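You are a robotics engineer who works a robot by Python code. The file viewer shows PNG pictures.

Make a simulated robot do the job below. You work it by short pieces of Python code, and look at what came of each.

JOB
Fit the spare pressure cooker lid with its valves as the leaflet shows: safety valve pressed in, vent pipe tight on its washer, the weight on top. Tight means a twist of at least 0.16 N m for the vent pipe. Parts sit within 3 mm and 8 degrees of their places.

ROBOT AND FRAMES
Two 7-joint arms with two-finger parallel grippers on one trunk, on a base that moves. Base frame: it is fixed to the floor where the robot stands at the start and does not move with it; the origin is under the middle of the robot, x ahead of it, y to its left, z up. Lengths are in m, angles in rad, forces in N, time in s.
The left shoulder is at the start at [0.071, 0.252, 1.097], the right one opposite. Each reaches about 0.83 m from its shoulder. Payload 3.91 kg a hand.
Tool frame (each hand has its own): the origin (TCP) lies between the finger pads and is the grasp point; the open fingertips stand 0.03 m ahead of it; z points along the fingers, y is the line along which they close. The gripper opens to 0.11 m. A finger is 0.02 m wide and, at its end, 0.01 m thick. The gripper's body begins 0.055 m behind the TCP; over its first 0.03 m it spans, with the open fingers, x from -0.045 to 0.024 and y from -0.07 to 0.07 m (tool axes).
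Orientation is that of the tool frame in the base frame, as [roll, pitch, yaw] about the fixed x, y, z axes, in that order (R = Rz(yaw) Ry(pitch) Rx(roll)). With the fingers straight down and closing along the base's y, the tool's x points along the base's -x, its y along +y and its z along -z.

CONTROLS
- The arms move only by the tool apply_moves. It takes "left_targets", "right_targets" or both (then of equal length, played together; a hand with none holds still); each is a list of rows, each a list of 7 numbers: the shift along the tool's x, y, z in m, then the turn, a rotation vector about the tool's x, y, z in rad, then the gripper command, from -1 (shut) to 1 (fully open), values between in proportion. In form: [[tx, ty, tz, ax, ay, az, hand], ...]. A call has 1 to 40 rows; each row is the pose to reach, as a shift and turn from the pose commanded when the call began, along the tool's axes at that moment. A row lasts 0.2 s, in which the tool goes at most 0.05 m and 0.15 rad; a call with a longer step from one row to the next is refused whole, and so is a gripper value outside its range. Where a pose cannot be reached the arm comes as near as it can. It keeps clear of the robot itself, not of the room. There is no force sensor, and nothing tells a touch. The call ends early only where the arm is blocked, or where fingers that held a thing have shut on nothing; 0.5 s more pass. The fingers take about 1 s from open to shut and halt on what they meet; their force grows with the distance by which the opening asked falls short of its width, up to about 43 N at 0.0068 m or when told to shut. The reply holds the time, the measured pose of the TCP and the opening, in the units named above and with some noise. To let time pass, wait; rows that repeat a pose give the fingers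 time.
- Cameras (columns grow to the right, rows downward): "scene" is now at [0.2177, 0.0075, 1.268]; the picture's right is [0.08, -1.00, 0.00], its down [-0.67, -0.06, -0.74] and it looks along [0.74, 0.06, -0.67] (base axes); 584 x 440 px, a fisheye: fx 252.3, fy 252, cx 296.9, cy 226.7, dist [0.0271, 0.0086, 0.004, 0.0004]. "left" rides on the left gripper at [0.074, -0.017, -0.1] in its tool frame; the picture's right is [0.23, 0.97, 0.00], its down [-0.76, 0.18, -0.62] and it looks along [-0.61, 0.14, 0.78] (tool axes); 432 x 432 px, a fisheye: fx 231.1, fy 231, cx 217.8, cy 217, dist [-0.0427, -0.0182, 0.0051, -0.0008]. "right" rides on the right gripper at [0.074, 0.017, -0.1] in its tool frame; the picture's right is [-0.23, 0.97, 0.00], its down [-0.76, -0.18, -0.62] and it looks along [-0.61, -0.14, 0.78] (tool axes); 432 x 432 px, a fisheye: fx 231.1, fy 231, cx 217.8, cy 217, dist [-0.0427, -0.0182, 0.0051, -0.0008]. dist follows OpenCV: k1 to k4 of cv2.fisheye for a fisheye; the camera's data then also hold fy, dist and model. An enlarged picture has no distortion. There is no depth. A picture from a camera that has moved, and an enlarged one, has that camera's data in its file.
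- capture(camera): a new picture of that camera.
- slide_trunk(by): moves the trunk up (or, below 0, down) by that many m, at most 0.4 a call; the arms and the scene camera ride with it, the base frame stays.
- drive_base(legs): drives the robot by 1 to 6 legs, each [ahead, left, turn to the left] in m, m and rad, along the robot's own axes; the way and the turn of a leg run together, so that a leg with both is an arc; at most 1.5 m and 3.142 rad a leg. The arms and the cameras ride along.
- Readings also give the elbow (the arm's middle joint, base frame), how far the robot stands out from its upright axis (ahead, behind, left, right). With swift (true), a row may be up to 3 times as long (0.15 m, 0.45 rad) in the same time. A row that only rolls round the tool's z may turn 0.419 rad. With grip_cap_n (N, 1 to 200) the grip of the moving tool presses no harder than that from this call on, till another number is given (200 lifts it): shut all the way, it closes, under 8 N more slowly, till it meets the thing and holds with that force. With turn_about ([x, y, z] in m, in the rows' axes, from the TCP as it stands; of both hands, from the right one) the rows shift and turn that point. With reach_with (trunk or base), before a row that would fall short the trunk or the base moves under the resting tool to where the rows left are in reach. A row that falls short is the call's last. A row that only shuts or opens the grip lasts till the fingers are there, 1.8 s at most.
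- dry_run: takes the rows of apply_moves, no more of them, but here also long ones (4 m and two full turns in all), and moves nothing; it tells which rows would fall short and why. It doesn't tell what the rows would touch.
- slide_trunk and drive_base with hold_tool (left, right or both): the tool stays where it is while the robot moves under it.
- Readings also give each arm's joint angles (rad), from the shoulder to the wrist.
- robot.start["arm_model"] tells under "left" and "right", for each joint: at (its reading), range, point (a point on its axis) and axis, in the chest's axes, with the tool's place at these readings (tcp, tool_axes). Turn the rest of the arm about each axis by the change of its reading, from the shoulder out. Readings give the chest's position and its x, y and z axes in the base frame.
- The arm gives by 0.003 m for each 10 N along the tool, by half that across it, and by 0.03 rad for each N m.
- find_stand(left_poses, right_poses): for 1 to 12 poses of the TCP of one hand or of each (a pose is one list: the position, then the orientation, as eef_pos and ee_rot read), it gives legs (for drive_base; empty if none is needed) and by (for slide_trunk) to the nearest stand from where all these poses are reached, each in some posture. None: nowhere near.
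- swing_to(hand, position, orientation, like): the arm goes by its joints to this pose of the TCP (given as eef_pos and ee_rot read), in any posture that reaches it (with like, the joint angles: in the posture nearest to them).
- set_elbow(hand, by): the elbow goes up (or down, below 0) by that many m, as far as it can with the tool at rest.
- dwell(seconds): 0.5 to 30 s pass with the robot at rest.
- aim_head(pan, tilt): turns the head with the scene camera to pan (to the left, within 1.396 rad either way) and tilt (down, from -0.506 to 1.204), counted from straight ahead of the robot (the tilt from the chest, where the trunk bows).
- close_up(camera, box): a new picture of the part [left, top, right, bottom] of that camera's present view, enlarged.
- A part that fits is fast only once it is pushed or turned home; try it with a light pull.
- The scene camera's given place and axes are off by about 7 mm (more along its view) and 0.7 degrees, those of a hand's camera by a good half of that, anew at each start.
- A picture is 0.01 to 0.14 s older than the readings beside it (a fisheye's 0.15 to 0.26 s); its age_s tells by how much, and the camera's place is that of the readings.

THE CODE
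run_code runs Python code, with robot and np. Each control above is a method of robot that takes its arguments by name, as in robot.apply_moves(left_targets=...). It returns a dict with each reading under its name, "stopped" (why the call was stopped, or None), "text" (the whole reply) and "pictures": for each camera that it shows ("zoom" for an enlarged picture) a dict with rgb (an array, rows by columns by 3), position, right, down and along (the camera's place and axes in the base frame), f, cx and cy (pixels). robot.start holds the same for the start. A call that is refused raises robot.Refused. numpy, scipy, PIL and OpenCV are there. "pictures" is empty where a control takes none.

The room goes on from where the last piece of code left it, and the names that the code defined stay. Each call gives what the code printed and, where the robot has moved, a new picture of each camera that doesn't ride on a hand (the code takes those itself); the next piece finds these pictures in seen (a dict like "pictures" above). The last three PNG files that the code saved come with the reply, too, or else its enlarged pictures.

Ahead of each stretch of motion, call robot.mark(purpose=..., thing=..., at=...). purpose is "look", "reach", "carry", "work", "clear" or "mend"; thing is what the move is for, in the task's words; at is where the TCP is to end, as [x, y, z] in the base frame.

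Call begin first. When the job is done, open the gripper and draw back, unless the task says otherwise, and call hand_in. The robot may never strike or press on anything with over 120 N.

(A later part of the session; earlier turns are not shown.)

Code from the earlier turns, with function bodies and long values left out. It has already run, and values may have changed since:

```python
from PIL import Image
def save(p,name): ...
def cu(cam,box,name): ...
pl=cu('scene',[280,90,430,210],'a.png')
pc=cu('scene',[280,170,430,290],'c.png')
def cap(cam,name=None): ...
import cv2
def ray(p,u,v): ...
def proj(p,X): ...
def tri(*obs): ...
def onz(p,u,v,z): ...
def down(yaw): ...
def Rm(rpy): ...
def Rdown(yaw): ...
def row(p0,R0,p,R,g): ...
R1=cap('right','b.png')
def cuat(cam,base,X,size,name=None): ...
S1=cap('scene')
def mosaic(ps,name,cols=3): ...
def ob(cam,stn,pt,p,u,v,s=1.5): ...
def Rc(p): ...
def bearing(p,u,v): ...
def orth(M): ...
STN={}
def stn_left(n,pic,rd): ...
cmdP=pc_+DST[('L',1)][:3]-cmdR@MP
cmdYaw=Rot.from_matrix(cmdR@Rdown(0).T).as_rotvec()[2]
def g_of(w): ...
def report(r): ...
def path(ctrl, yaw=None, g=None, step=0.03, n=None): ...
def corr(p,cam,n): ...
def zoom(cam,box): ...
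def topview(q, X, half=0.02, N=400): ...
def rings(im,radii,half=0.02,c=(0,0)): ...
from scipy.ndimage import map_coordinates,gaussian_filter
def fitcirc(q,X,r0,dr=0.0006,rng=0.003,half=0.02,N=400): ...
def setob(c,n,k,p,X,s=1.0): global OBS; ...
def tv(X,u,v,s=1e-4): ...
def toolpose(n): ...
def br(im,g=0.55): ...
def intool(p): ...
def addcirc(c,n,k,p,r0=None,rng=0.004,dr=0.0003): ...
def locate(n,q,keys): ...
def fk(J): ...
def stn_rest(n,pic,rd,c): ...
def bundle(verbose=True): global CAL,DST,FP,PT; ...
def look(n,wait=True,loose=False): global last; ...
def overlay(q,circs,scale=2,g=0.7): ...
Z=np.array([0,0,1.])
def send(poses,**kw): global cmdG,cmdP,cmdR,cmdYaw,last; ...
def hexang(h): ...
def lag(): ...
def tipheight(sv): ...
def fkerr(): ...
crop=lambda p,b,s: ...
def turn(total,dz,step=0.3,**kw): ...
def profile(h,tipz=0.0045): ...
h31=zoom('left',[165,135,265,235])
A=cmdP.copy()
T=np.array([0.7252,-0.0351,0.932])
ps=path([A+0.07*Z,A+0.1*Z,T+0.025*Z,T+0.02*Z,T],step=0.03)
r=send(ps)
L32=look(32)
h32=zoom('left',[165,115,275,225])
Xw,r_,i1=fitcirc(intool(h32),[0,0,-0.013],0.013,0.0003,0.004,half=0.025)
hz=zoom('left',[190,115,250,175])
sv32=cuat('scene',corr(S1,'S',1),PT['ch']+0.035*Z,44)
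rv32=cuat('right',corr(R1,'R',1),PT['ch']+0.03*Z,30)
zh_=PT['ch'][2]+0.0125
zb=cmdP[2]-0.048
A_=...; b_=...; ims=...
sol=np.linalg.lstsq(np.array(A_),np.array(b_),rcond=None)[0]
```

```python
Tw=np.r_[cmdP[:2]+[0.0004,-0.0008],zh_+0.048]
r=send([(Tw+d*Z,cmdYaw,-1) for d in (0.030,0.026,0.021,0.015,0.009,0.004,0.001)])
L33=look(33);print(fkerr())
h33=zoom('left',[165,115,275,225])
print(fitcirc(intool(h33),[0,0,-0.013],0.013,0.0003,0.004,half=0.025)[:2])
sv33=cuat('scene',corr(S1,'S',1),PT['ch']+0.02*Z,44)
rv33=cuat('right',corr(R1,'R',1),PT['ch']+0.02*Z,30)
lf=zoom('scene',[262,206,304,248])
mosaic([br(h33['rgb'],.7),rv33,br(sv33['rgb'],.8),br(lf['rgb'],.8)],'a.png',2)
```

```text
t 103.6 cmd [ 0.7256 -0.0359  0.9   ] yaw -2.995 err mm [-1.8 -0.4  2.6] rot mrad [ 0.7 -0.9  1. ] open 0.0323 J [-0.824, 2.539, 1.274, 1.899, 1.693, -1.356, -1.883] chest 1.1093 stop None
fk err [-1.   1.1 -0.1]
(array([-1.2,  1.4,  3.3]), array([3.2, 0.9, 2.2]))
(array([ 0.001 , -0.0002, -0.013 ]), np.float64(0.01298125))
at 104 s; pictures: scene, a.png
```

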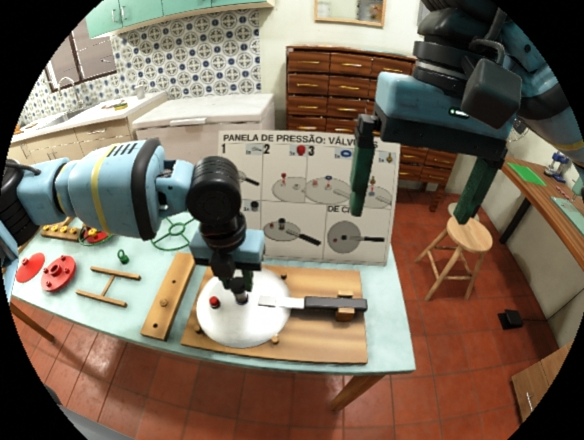

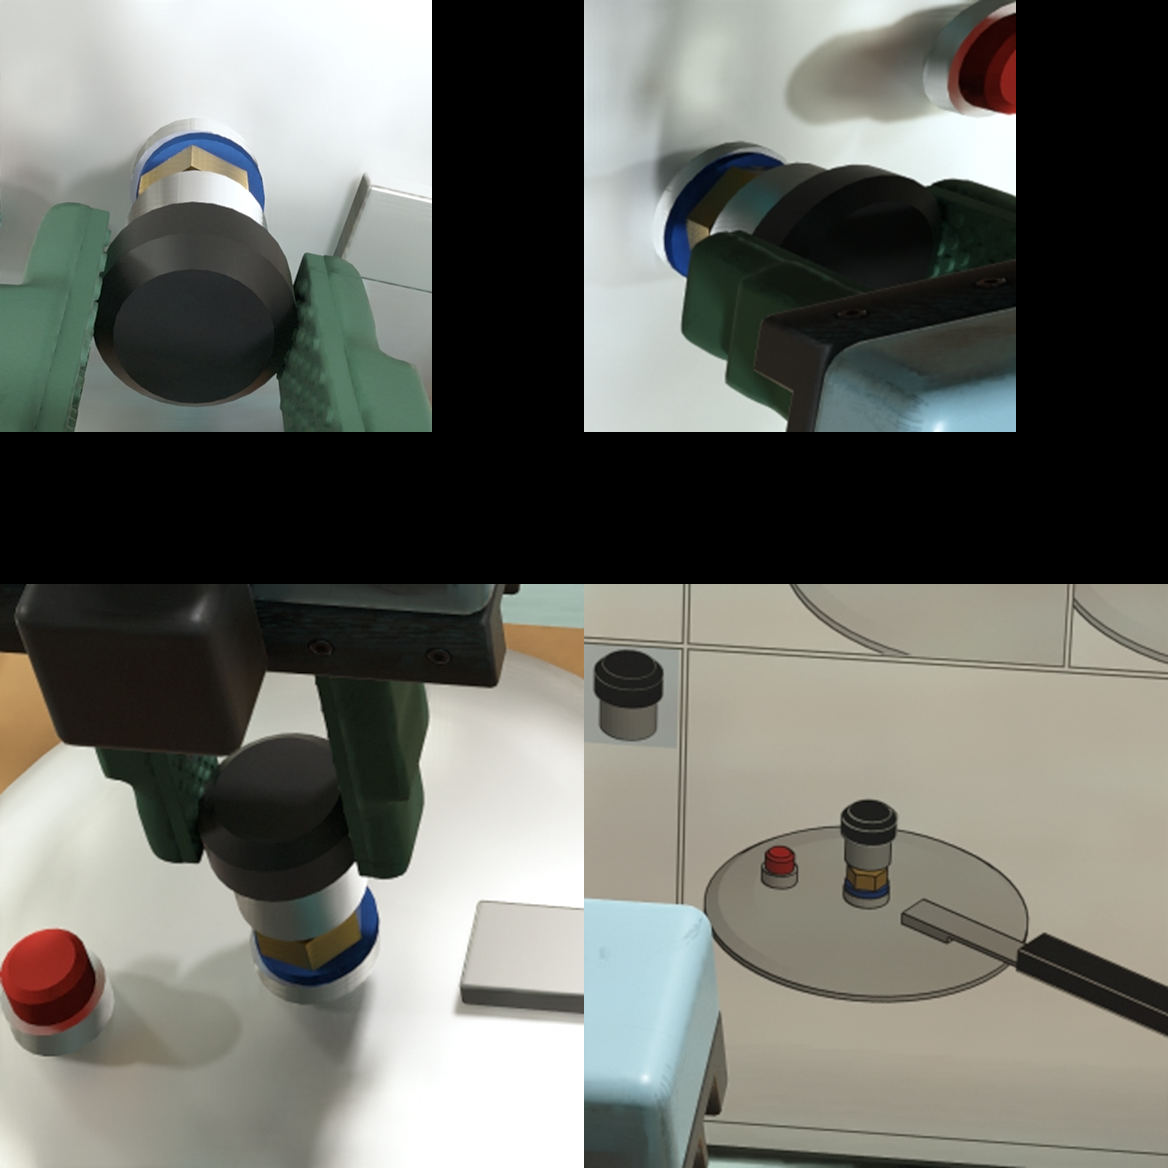

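```python
# rectify the leaflet's plane
S2=cap('scene');qs=corr(S1,'S',1)
P1=onz(corr(pc,'S',0),33,188,0.80);P2=onz(corr(pc,'S',0),500,178,0.80);P3=tri((corr(pl,'S',0),26,158),(qs,219,129))[0]
ex=(P2-P1)/np.linalg.norm(P2-P1);ey=(P3-P1)-((P3-P1)@ex)*ex;ey/=np.linalg.norm(ey);nn=np.cross(ex,ey)
ql=corr(lf,'S',1);o,d=ray(ql,284,272);C=o+d*((P1-o)@nn)/(d@nn)
N=800;s=0.04/N
src=np.float32([proj(ql,C+ex*(u-N/2)*s-ey*(v-N/2)*s) for u,v in [(0,0),(N,0),(N,N),(0,N)]])
im=cv2.warpPerspective(br(lf['rgb'],.7),cv2.getPerspectiveTransform(src,np.float32([(0,0),(N,0),(N,N),(0,N)])),(N,N),flags=cv2.INTER_CUBIC)
q=corr(sv33,'S',1)
Xb,_,i1=fitcirc(q,PT['ch']-0.0105*Z,0.0139,0.0001,0.003)
Xq,_,i2=fitcirc(q,np.r_[Xb[:2],zh_+0.005],0.0139,0.0001,0.003)
print((Xb-PT['ch'])*1000,(Xq-Xb)*1000)
mosaic([im,overlay(q,[(Xb,0.014),(np.r_[Xb[:2],zh_+0.005],0.014)],1.37)],'a.png')
```

```text
[  3.15   2.95 -10.5 ] [ 3.15  3.15 28.  ]
at 104 s; pictures: a.png
```

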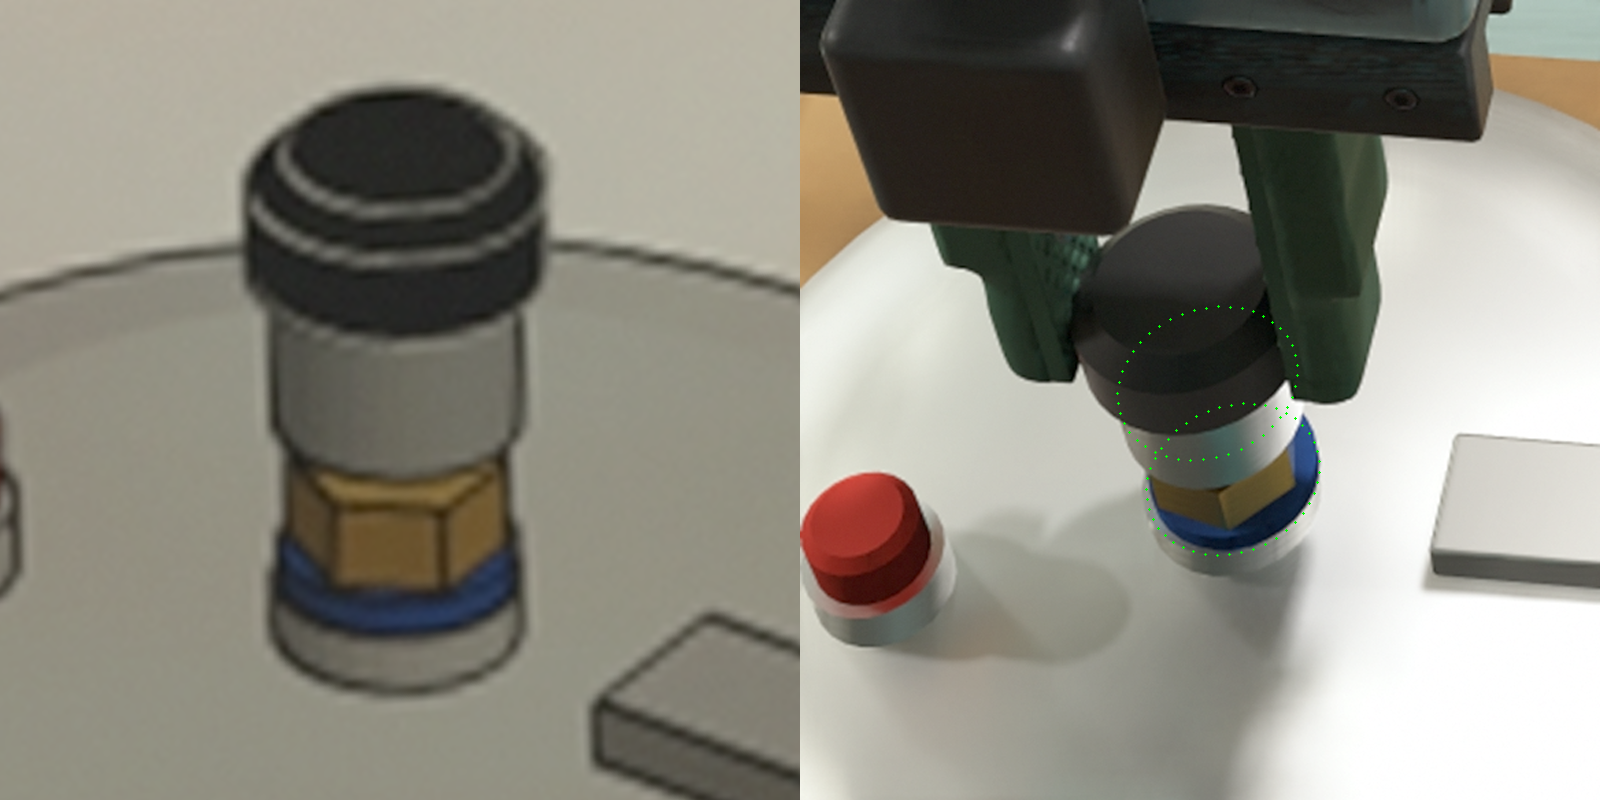

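```python
A=cmdP+0.003*Z
T=np.array([0.70,0.07,1.0])
robot.mark(purpose='clear',thing='weight',at=T.tolist())
r=send([(A,cmdYaw,-1),(A,cmdYaw,g_of(0.07))],grip_cap_n=200)
h34=zoom('left',[165,115,275,225]);L34=look(34,wait=False)
print('weight top in hand',fitcirc(intool(h34),[0,0,-0.013],0.013,0.0003,0.004,half=0.025)[:2])
ps=path([A+0.06*Z,A+0.09*Z,T],g=1.0,step=0.035)
assert all(p[0][2]>0.93 for p in ps if p[0][1]-A[1]>0.008)
r=send(ps)
L35=look(35);q=corr(L35,'L',35)
S3=cap('scene');STN[('S',3)]=(S3['position'],Rc(S3));R3=cap('right');STN[('R',3)]=(R3['position'],Rc(R3))
M_=(PT['ch']+PT['vh'])/2+0.02*Z
fl=cuat('left',q,M_,80);fs=cuat('scene',corr(S3,'S',3),M_,52);fr=cuat('right',corr(R3,'R',3),M_,44)
mosaic([br(h34['rgb'],.8),br(fl['rgb'],.8),br(fs['rgb'],.8),br(fr['rgb'],.8)],'a.png',2)
```

```text
t 104.9 cmd [ 0.7256 -0.0359  0.903 ] yaw -2.995 err mm [-1.7  0.   0.8] rot mrad [2.4 1.4 1. ] open 0.0702 J [-0.822, 2.539, 1.274, 1.901, 1.696, -1.358, -1.883] chest 1.109 stop None
fk err [-1.4  0.8 -2.4]
weight top in hand (array([ 0.0006, -0.0001, -0.013 ]), np.float64(0.01291875))
t 106.7 cmd [0.7  0.07 1.  ] yaw -2.995 err mm [-0.8  0.5  0.4] rot mrad [-3.1 -3.5 -0. ] open 0.1099 J [-0.614, 2.236, 1.319, 1.962, 1.85, -1.555, -2.121] chest 1.1065 stop None
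fk err [-0.8  0.9  0.5]
at 107 s; pictures: scene, a.png
```

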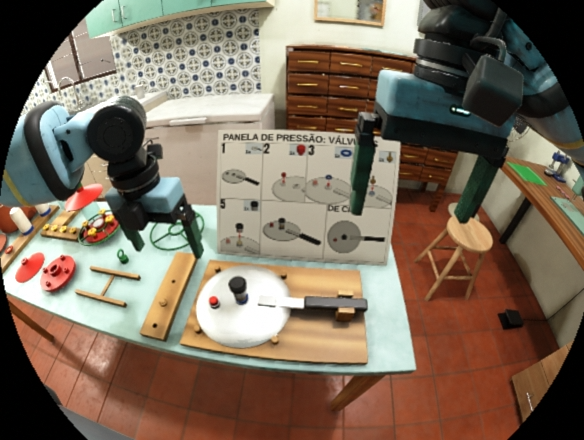

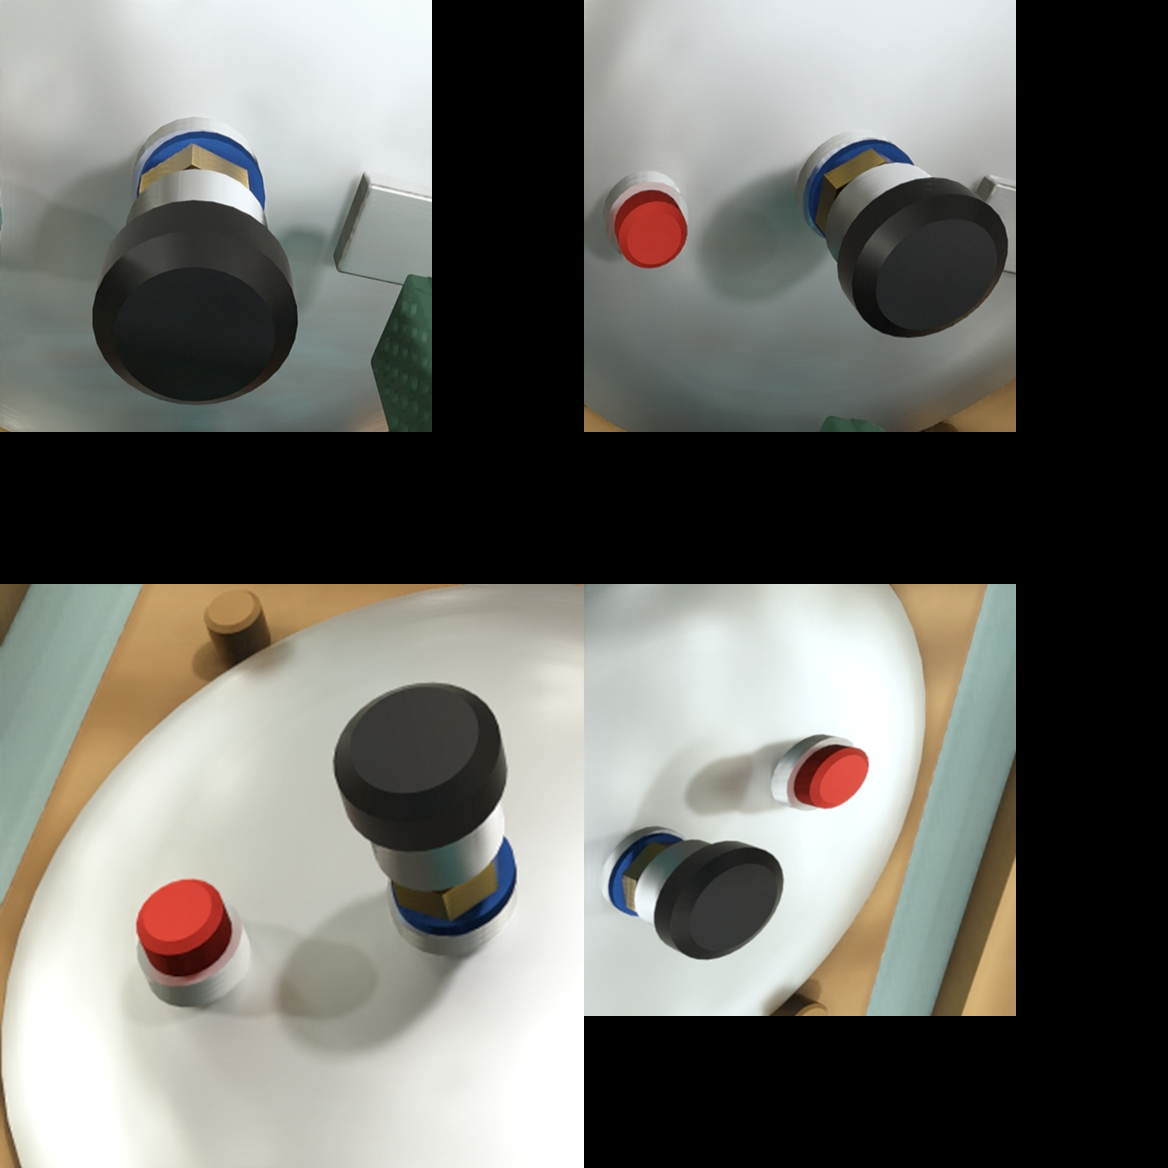

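```python
ims=[];rays={'top':[],'bot':[],'boss':[],'v':[]}
for nm,qq,(u,v),vv in (('L',corr(fl,'L',35),(938-584,275),(650-584,234)),('S',corr(fs,'S',3),(414,738-584),(180,913-584)),('L34',corr(h34,'L',34),(195,332),None)):
    Xt,_,_=fitcirc(qq,onz(qq,u,v,0.8905),0.013,0.0002,0.0015)
    if vv:
        Xv=onz(qq,*vv,0.8484);off=Xv-PT['vtop'];rays['v'].append((qq,*vv))
    else: off=np.array([0.001,0,0])
    Xb,_,_=fitcirc(qq,PT['ch']+off-0.0105*Z,0.0139,0.0001,0.0013)
    Xq,_,_=fitcirc(qq,Xt-0.035*Z,0.0139,0.0001,0.0013)
    print(nm,'top-boss',(Xt-Xb)*1000,'top-bottom',(Xt-Xq)*1000)
    for k,X in (('top',Xt),('bot',Xq),('boss',Xb)): rays[k].append((qq,*proj(qq,X)))
    ims.append(overlay(qq,[(Xt,0.013),(Xq,0.014),(Xb,0.014)],1.0 if nm=='S' else 1.35))
for k,v in rays.items(): print(k,tri(*v))
mosaic(ims,'a.png');mosaic([S1,S3],'b.png')
```

```text
L top-boss [ 0.105   0.0309 62.4425] top-bottom [ 0.075 -0.05  35.   ]
S top-boss [-1.1806 -1.145  62.4425] top-bottom [-0.2 -0.2 35. ]
L34 top-boss [ 0.6243 -0.2734 62.4687] top-bottom [ 0.2   -0.025 35.   ]
top (array([ 0.7244, -0.0357,  0.8894]), [0.0001, 0.0005, 0.0004])
bot (array([ 0.7245, -0.0355,  0.8545]), [0.0001, 0.0004, 0.0004])
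boss (array([ 0.7247, -0.0351,  0.8283]), [0.0001, 0.0003, 0.0004])
v (array([0.6977, 0.0141, 0.8462]), [0.0002, 0.0002])
at 107 s; pictures: a.png, b.png
```

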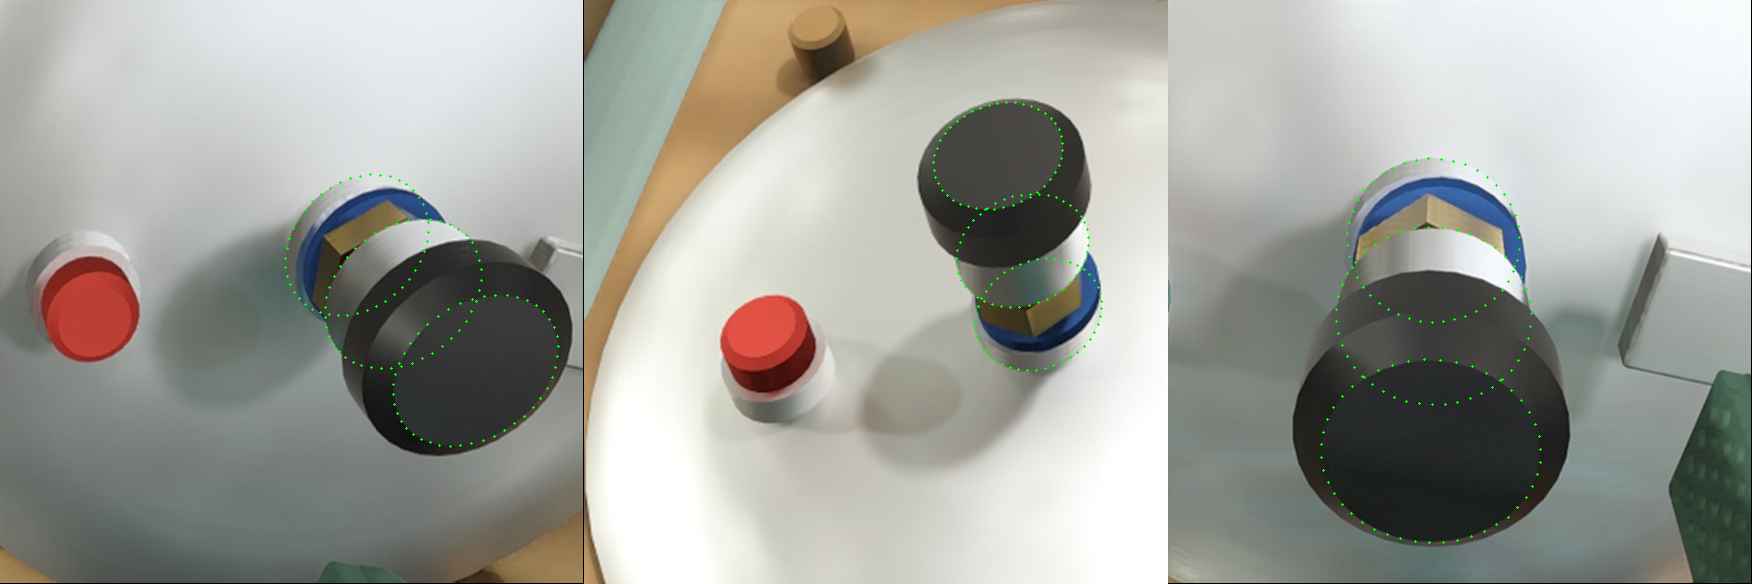

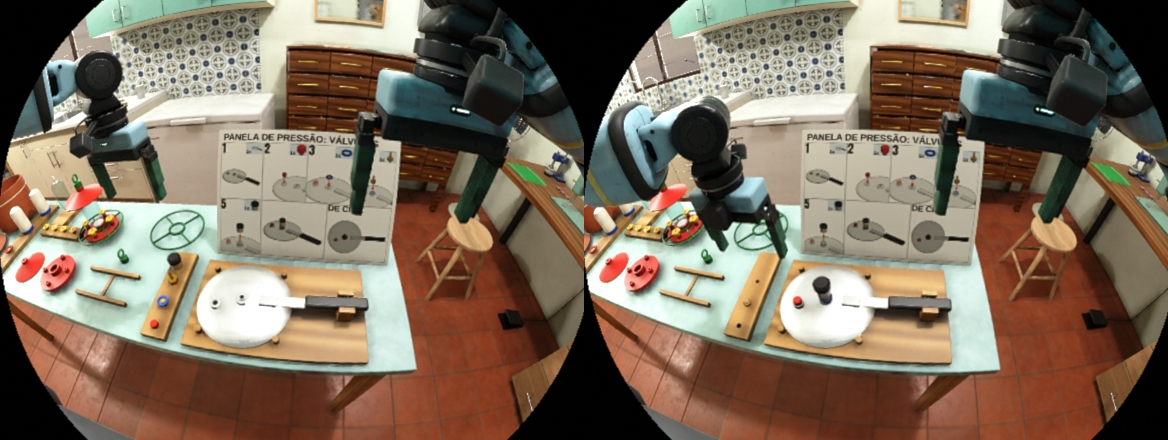

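```python
def rect(p,cam,n,C,half=0.02,N=700):
    ql=corr(p,cam,n);s=2*half/N
    src=np.float32([proj(ql,C+ex*(u-N/2)*s-ey*(v-N/2)*s) for u,v in [(0,0),(N,0),(N,N),(0,N)]])
    return cv2.warpPerspective(br(p['rgb'],.7),cv2.getPerspectiveTransform(src,np.float32([(0,0),(N,0),(N,N),(0,N)])),(N,N),flags=cv2.INTER_CUBIC)
qs3=corr(S3,'S',3)
def onleaf(u,v):
    o,d=ray(qs3,u,v);return o+d*((P1-o)@nn)/(d@nn)
ims=[]
for (u,v),half in (((282.5,225),0.02),((240.5,241),0.025),((240.5,227),0.02),((254,209),0.02)):
    C=onleaf(u,v);p=cuat('scene',qs3,C,30);ims.append(rect(p,'S',3,C,half))
mosaic(ims,'a.png',2)
C=onleaf(282.5,228);p=cuat('scene',qs3,C,44);Image.fromarray(rect(p,'S',3,C,0.05,900)).save('b.png')
z_=cuat('left',corr(L35,'L',35),PT['ch']+0.012*Z,36);z2_=cuat('scene',qs3,PT['ch']+0.02*Z,30)
mosaic([cv2.resize(br(z_['rgb'],.6),None,fx=1.6,fy=1.6,interpolation=cv2.INTER_CUBIC),crop(z2_,[160,140,440,420],2.5)],'c.png')
```

```text
at 107 s; pictures: a.png, b.png, c.png
```

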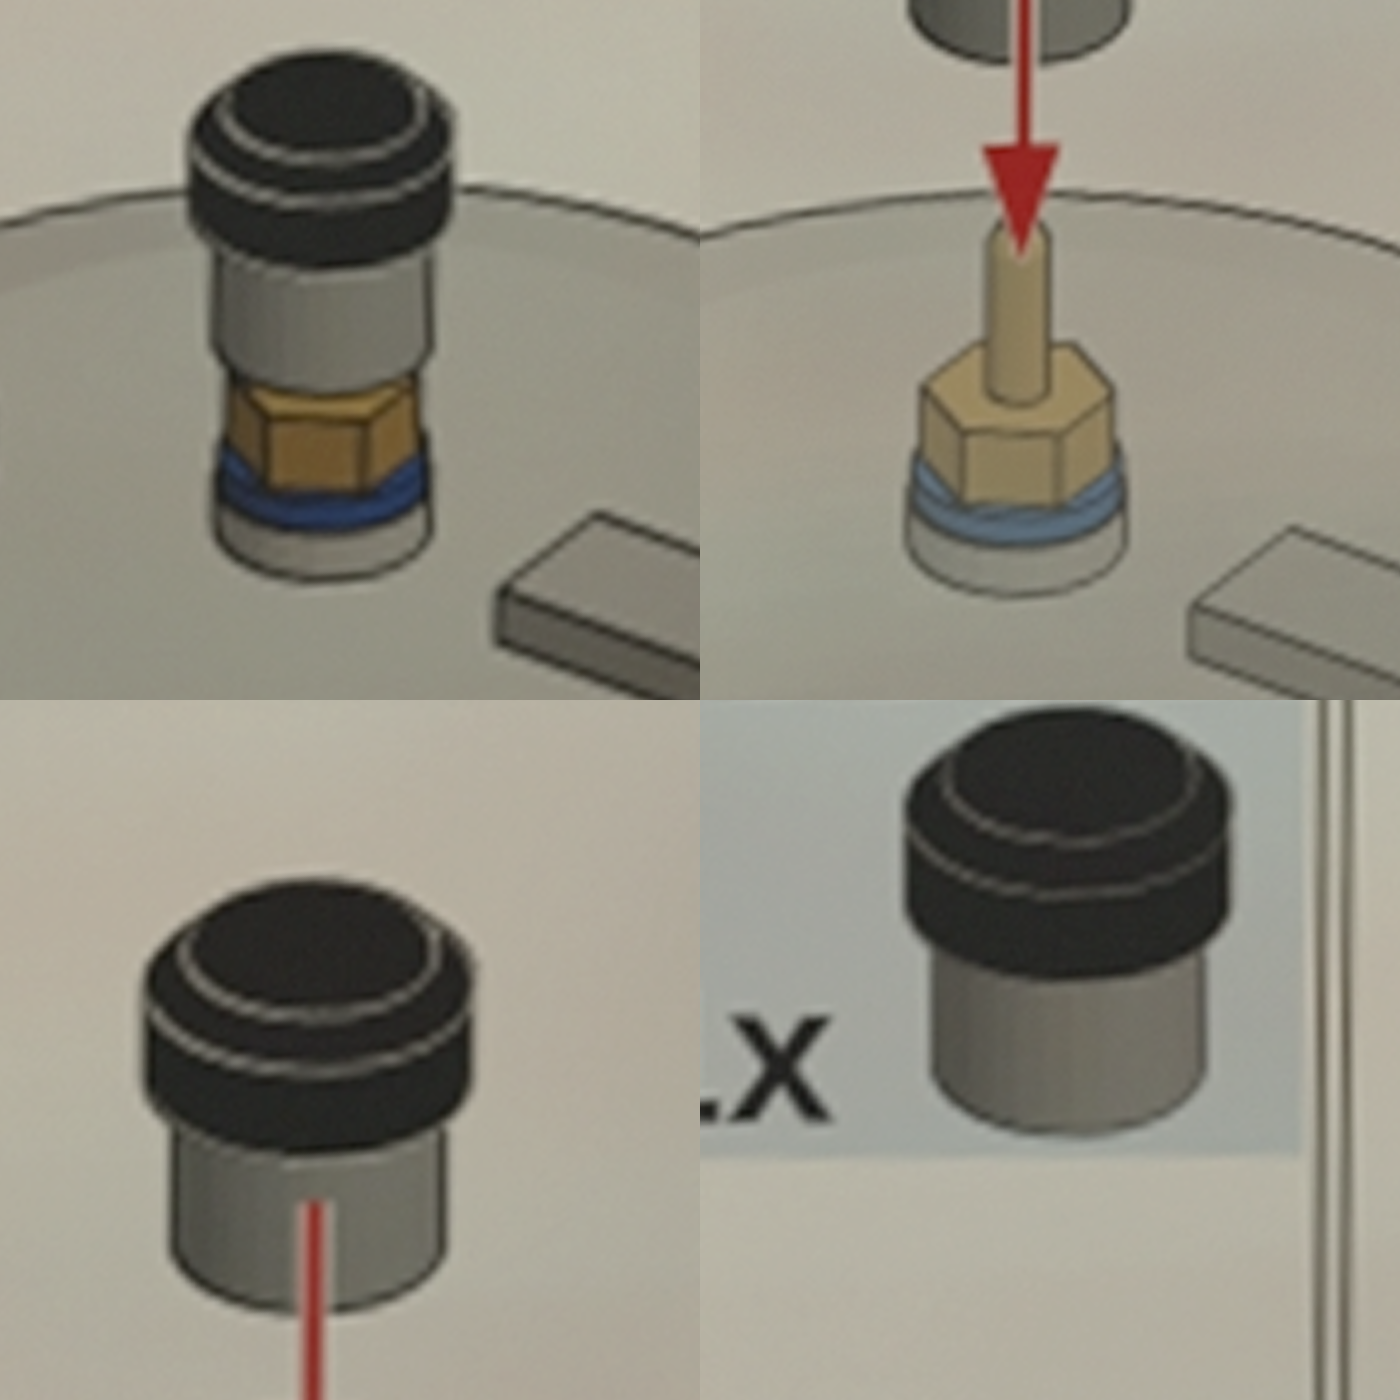

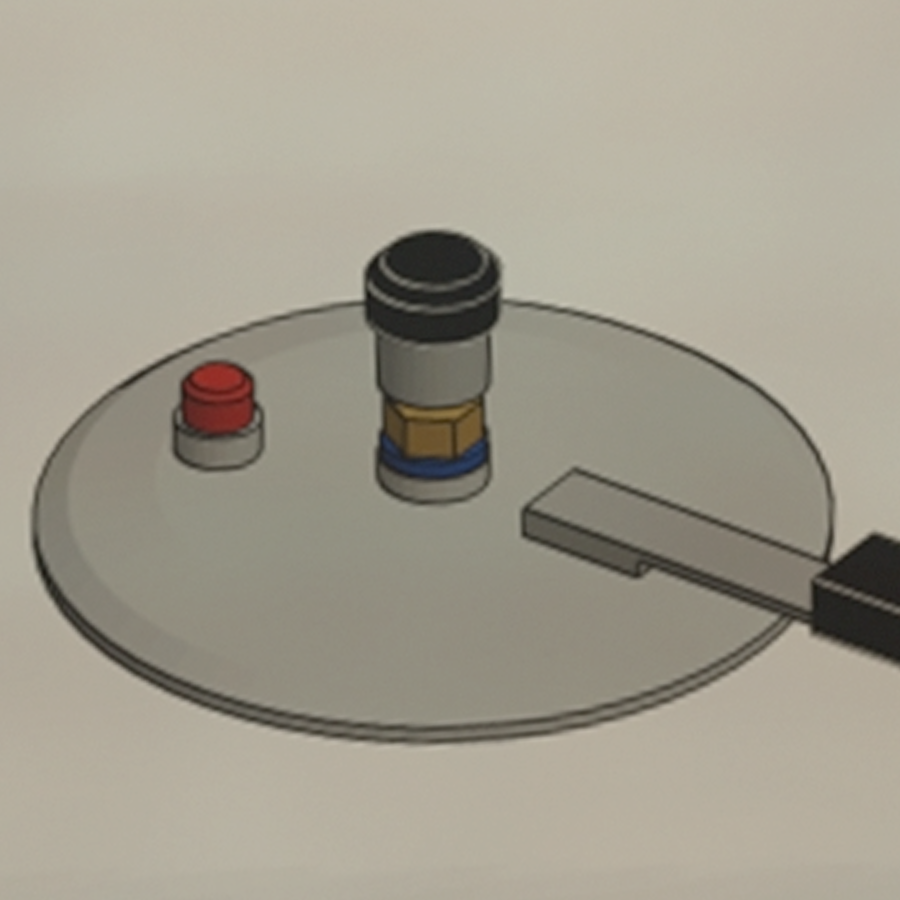

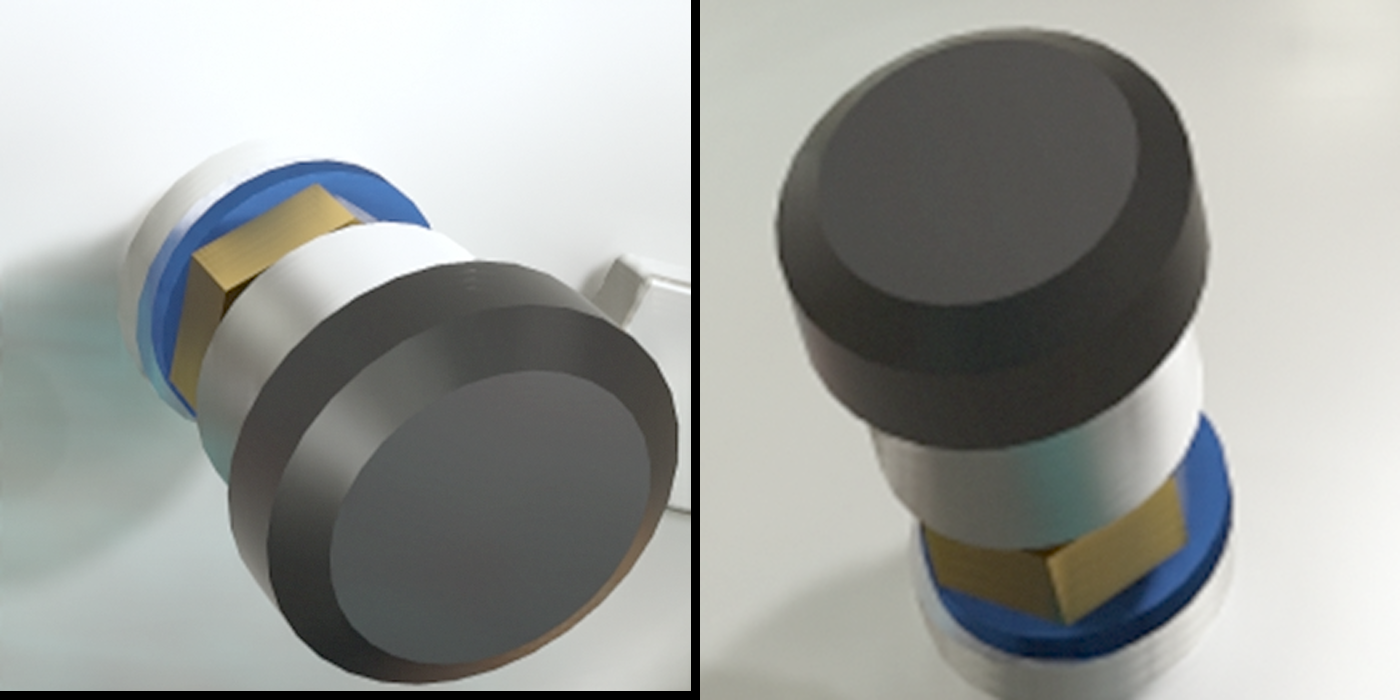

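```python
zl=cuat('left',corr(L35,'L',35),PT['ch']+0.025*Z,46);zr=cuat('right',corr(R3,'R',3),PT['ch']+0.022*Z,26)
views=[corr(zl,'L',35),corr(h34,'L',34),corr(z2_,'S',3),corr(zr,'R',3)]
def projN(q,P):
    d=P-q['position'];zc=d@q['along'];return np.stack([q['cx']+q['f']*(d@q['right'])/zc,q['cy']+q['f']*(d@q['down'])/zc],-1)
GR=[]
for q in views:
    F=np.sqrt(np.asarray(q['rgb']).astype(float));GR.append([gaussian_filter(F,(1.1,1.1,0),order=o) for o in ((0,1,0),(1,0,0))])
def arcfit(i,X,r,span,rng=0.0016,zs=(0,)):
    q=views[i];gx,gy=GR[i];A=(gx*gx).sum(2);B=(gx*gy).sum(2);C=(gy*gy).sum(2)
    d=q['position']-X;a=np.arctan2(d[1],d[0])+np.radians(np.linspace(-span,span,80));ring=np.c_[np.cos(a),np.sin(a),0*a]*r
    g=np.arange(-rng,rng,0.00007);D=np.array(np.meshgrid(g,g,zs)).reshape(3,-1).T
    uv=projN(q,X+D[:,None]+ring[None]);t=np.gradient(uv,axis=1);t/=np.linalg.norm(t,axis=2,keepdims=True);nx,ny=t[...,1],-t[...,0]
    m=lambda I:map_coordinates(I,[uv[...,1],uv[...,0]],order=1)
    s=(np.maximum(m(A)*nx*nx+2*m(B)*nx*ny+m(C)*ny*ny,0)**.2).mean(1);return X+D[s.argmax()]
B0=np.array([0.7247,-0.0351,0.8283]);ims=[];E={'top':[],'bot':[]}
for i,q in enumerate(views):
    Xt=arcfit(i,B0+[-0.0003,-0.0006,0.0611],0.013,178,0.0022)
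    Xq=arcfit(i,Xt-0.035*Z,0.014,70,0.001);Xb=arcfit(i,Xt+[0.0003,0.0006,-0.0611],0.014,75,0.001)
    print(i,(Xt-Xb)*1000,(Xq-Xb)*1000)
    for k,X in (('top',Xt),('bot',Xq)):
        s=X-q['position'];E[k].append((s[:2]/-s[2],(X-Xb)))
    ims.append(overlay(q,[(Xt,0.013),(Xq,0.014),(Xb,0.014)],800/q['rgb'].shape[0]))
for k,v in E.items():
    A_=[r for s,e in v for r in ([1,0,s[0]],[0,1,s[1]])];b_=[x for s,e in v for x in e[:2]]
    sol,res,_,_=np.linalg.lstsq(np.array(A_),np.array(b_),rcond=None);print(k,sol[:2]*1000,(v[0][1][2]+sol[2])*1000,np.sqrt(res/5)*1000)
mosaic(ims,'a.png',2)
```

```text
0 [-0.07 -0.72 61.1 ] [-0.16 -0.74 26.1 ]
1 [-0.21 -0.65 61.1 ] [-0.3 -0.6 26.1]
2 [-0.21 -0.51 61.1 ] [-0.09 -0.39 26.1 ]
3 [-0.14 -0.09 61.1 ] [-0.09 -0.04 26.1 ]
top [-0.1601 -0.5041] 61.31460026909543 [0.1803]
bot [-0.1752 -0.469 ] 26.4929939052275 [0.1291]
at 107 s; pictures: a.png
```

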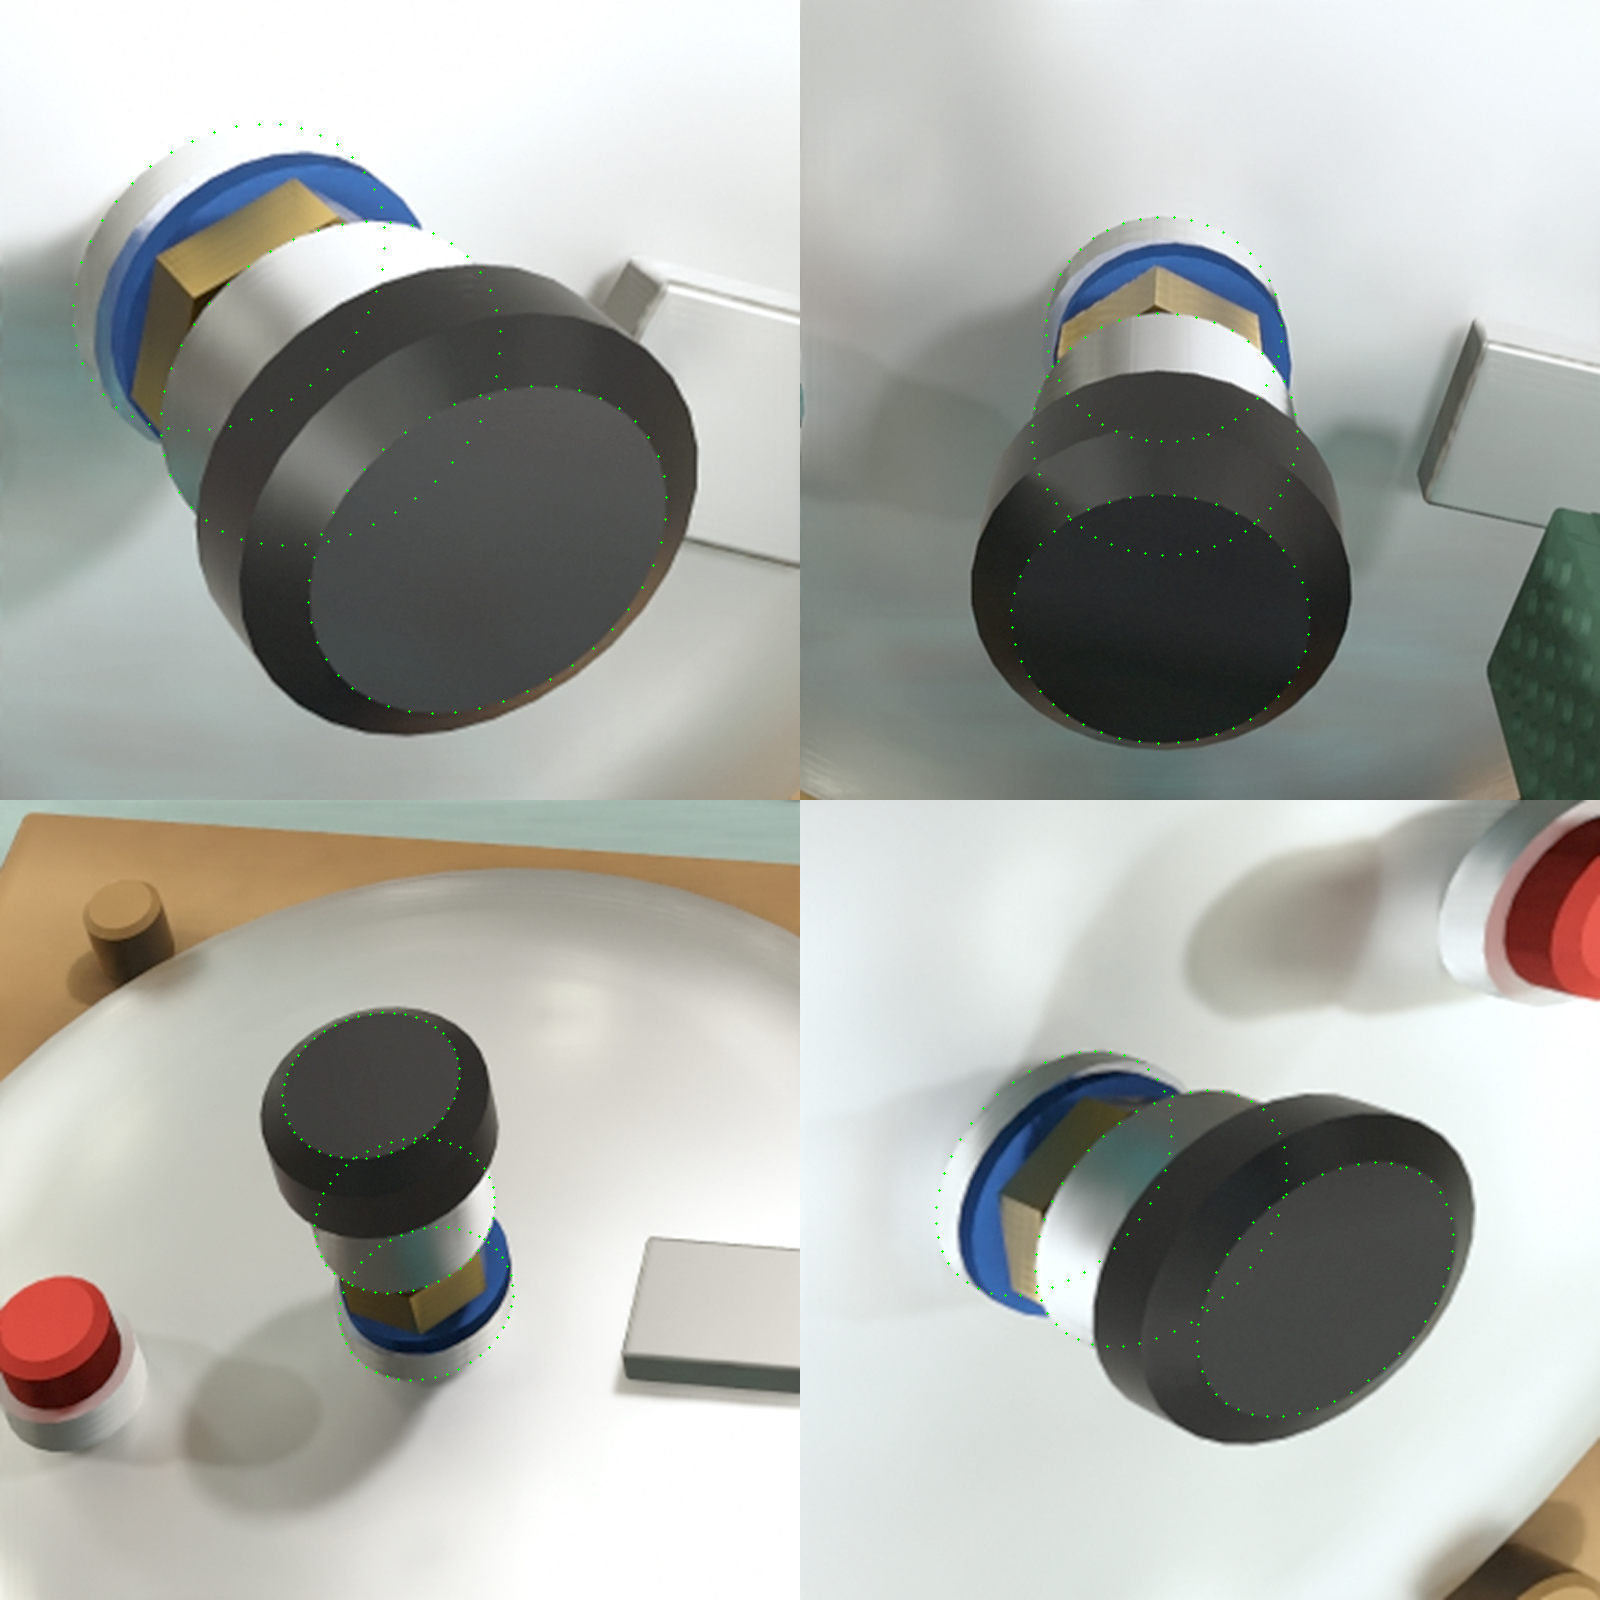

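Request:
hand_in()

```text
Handed in.
```

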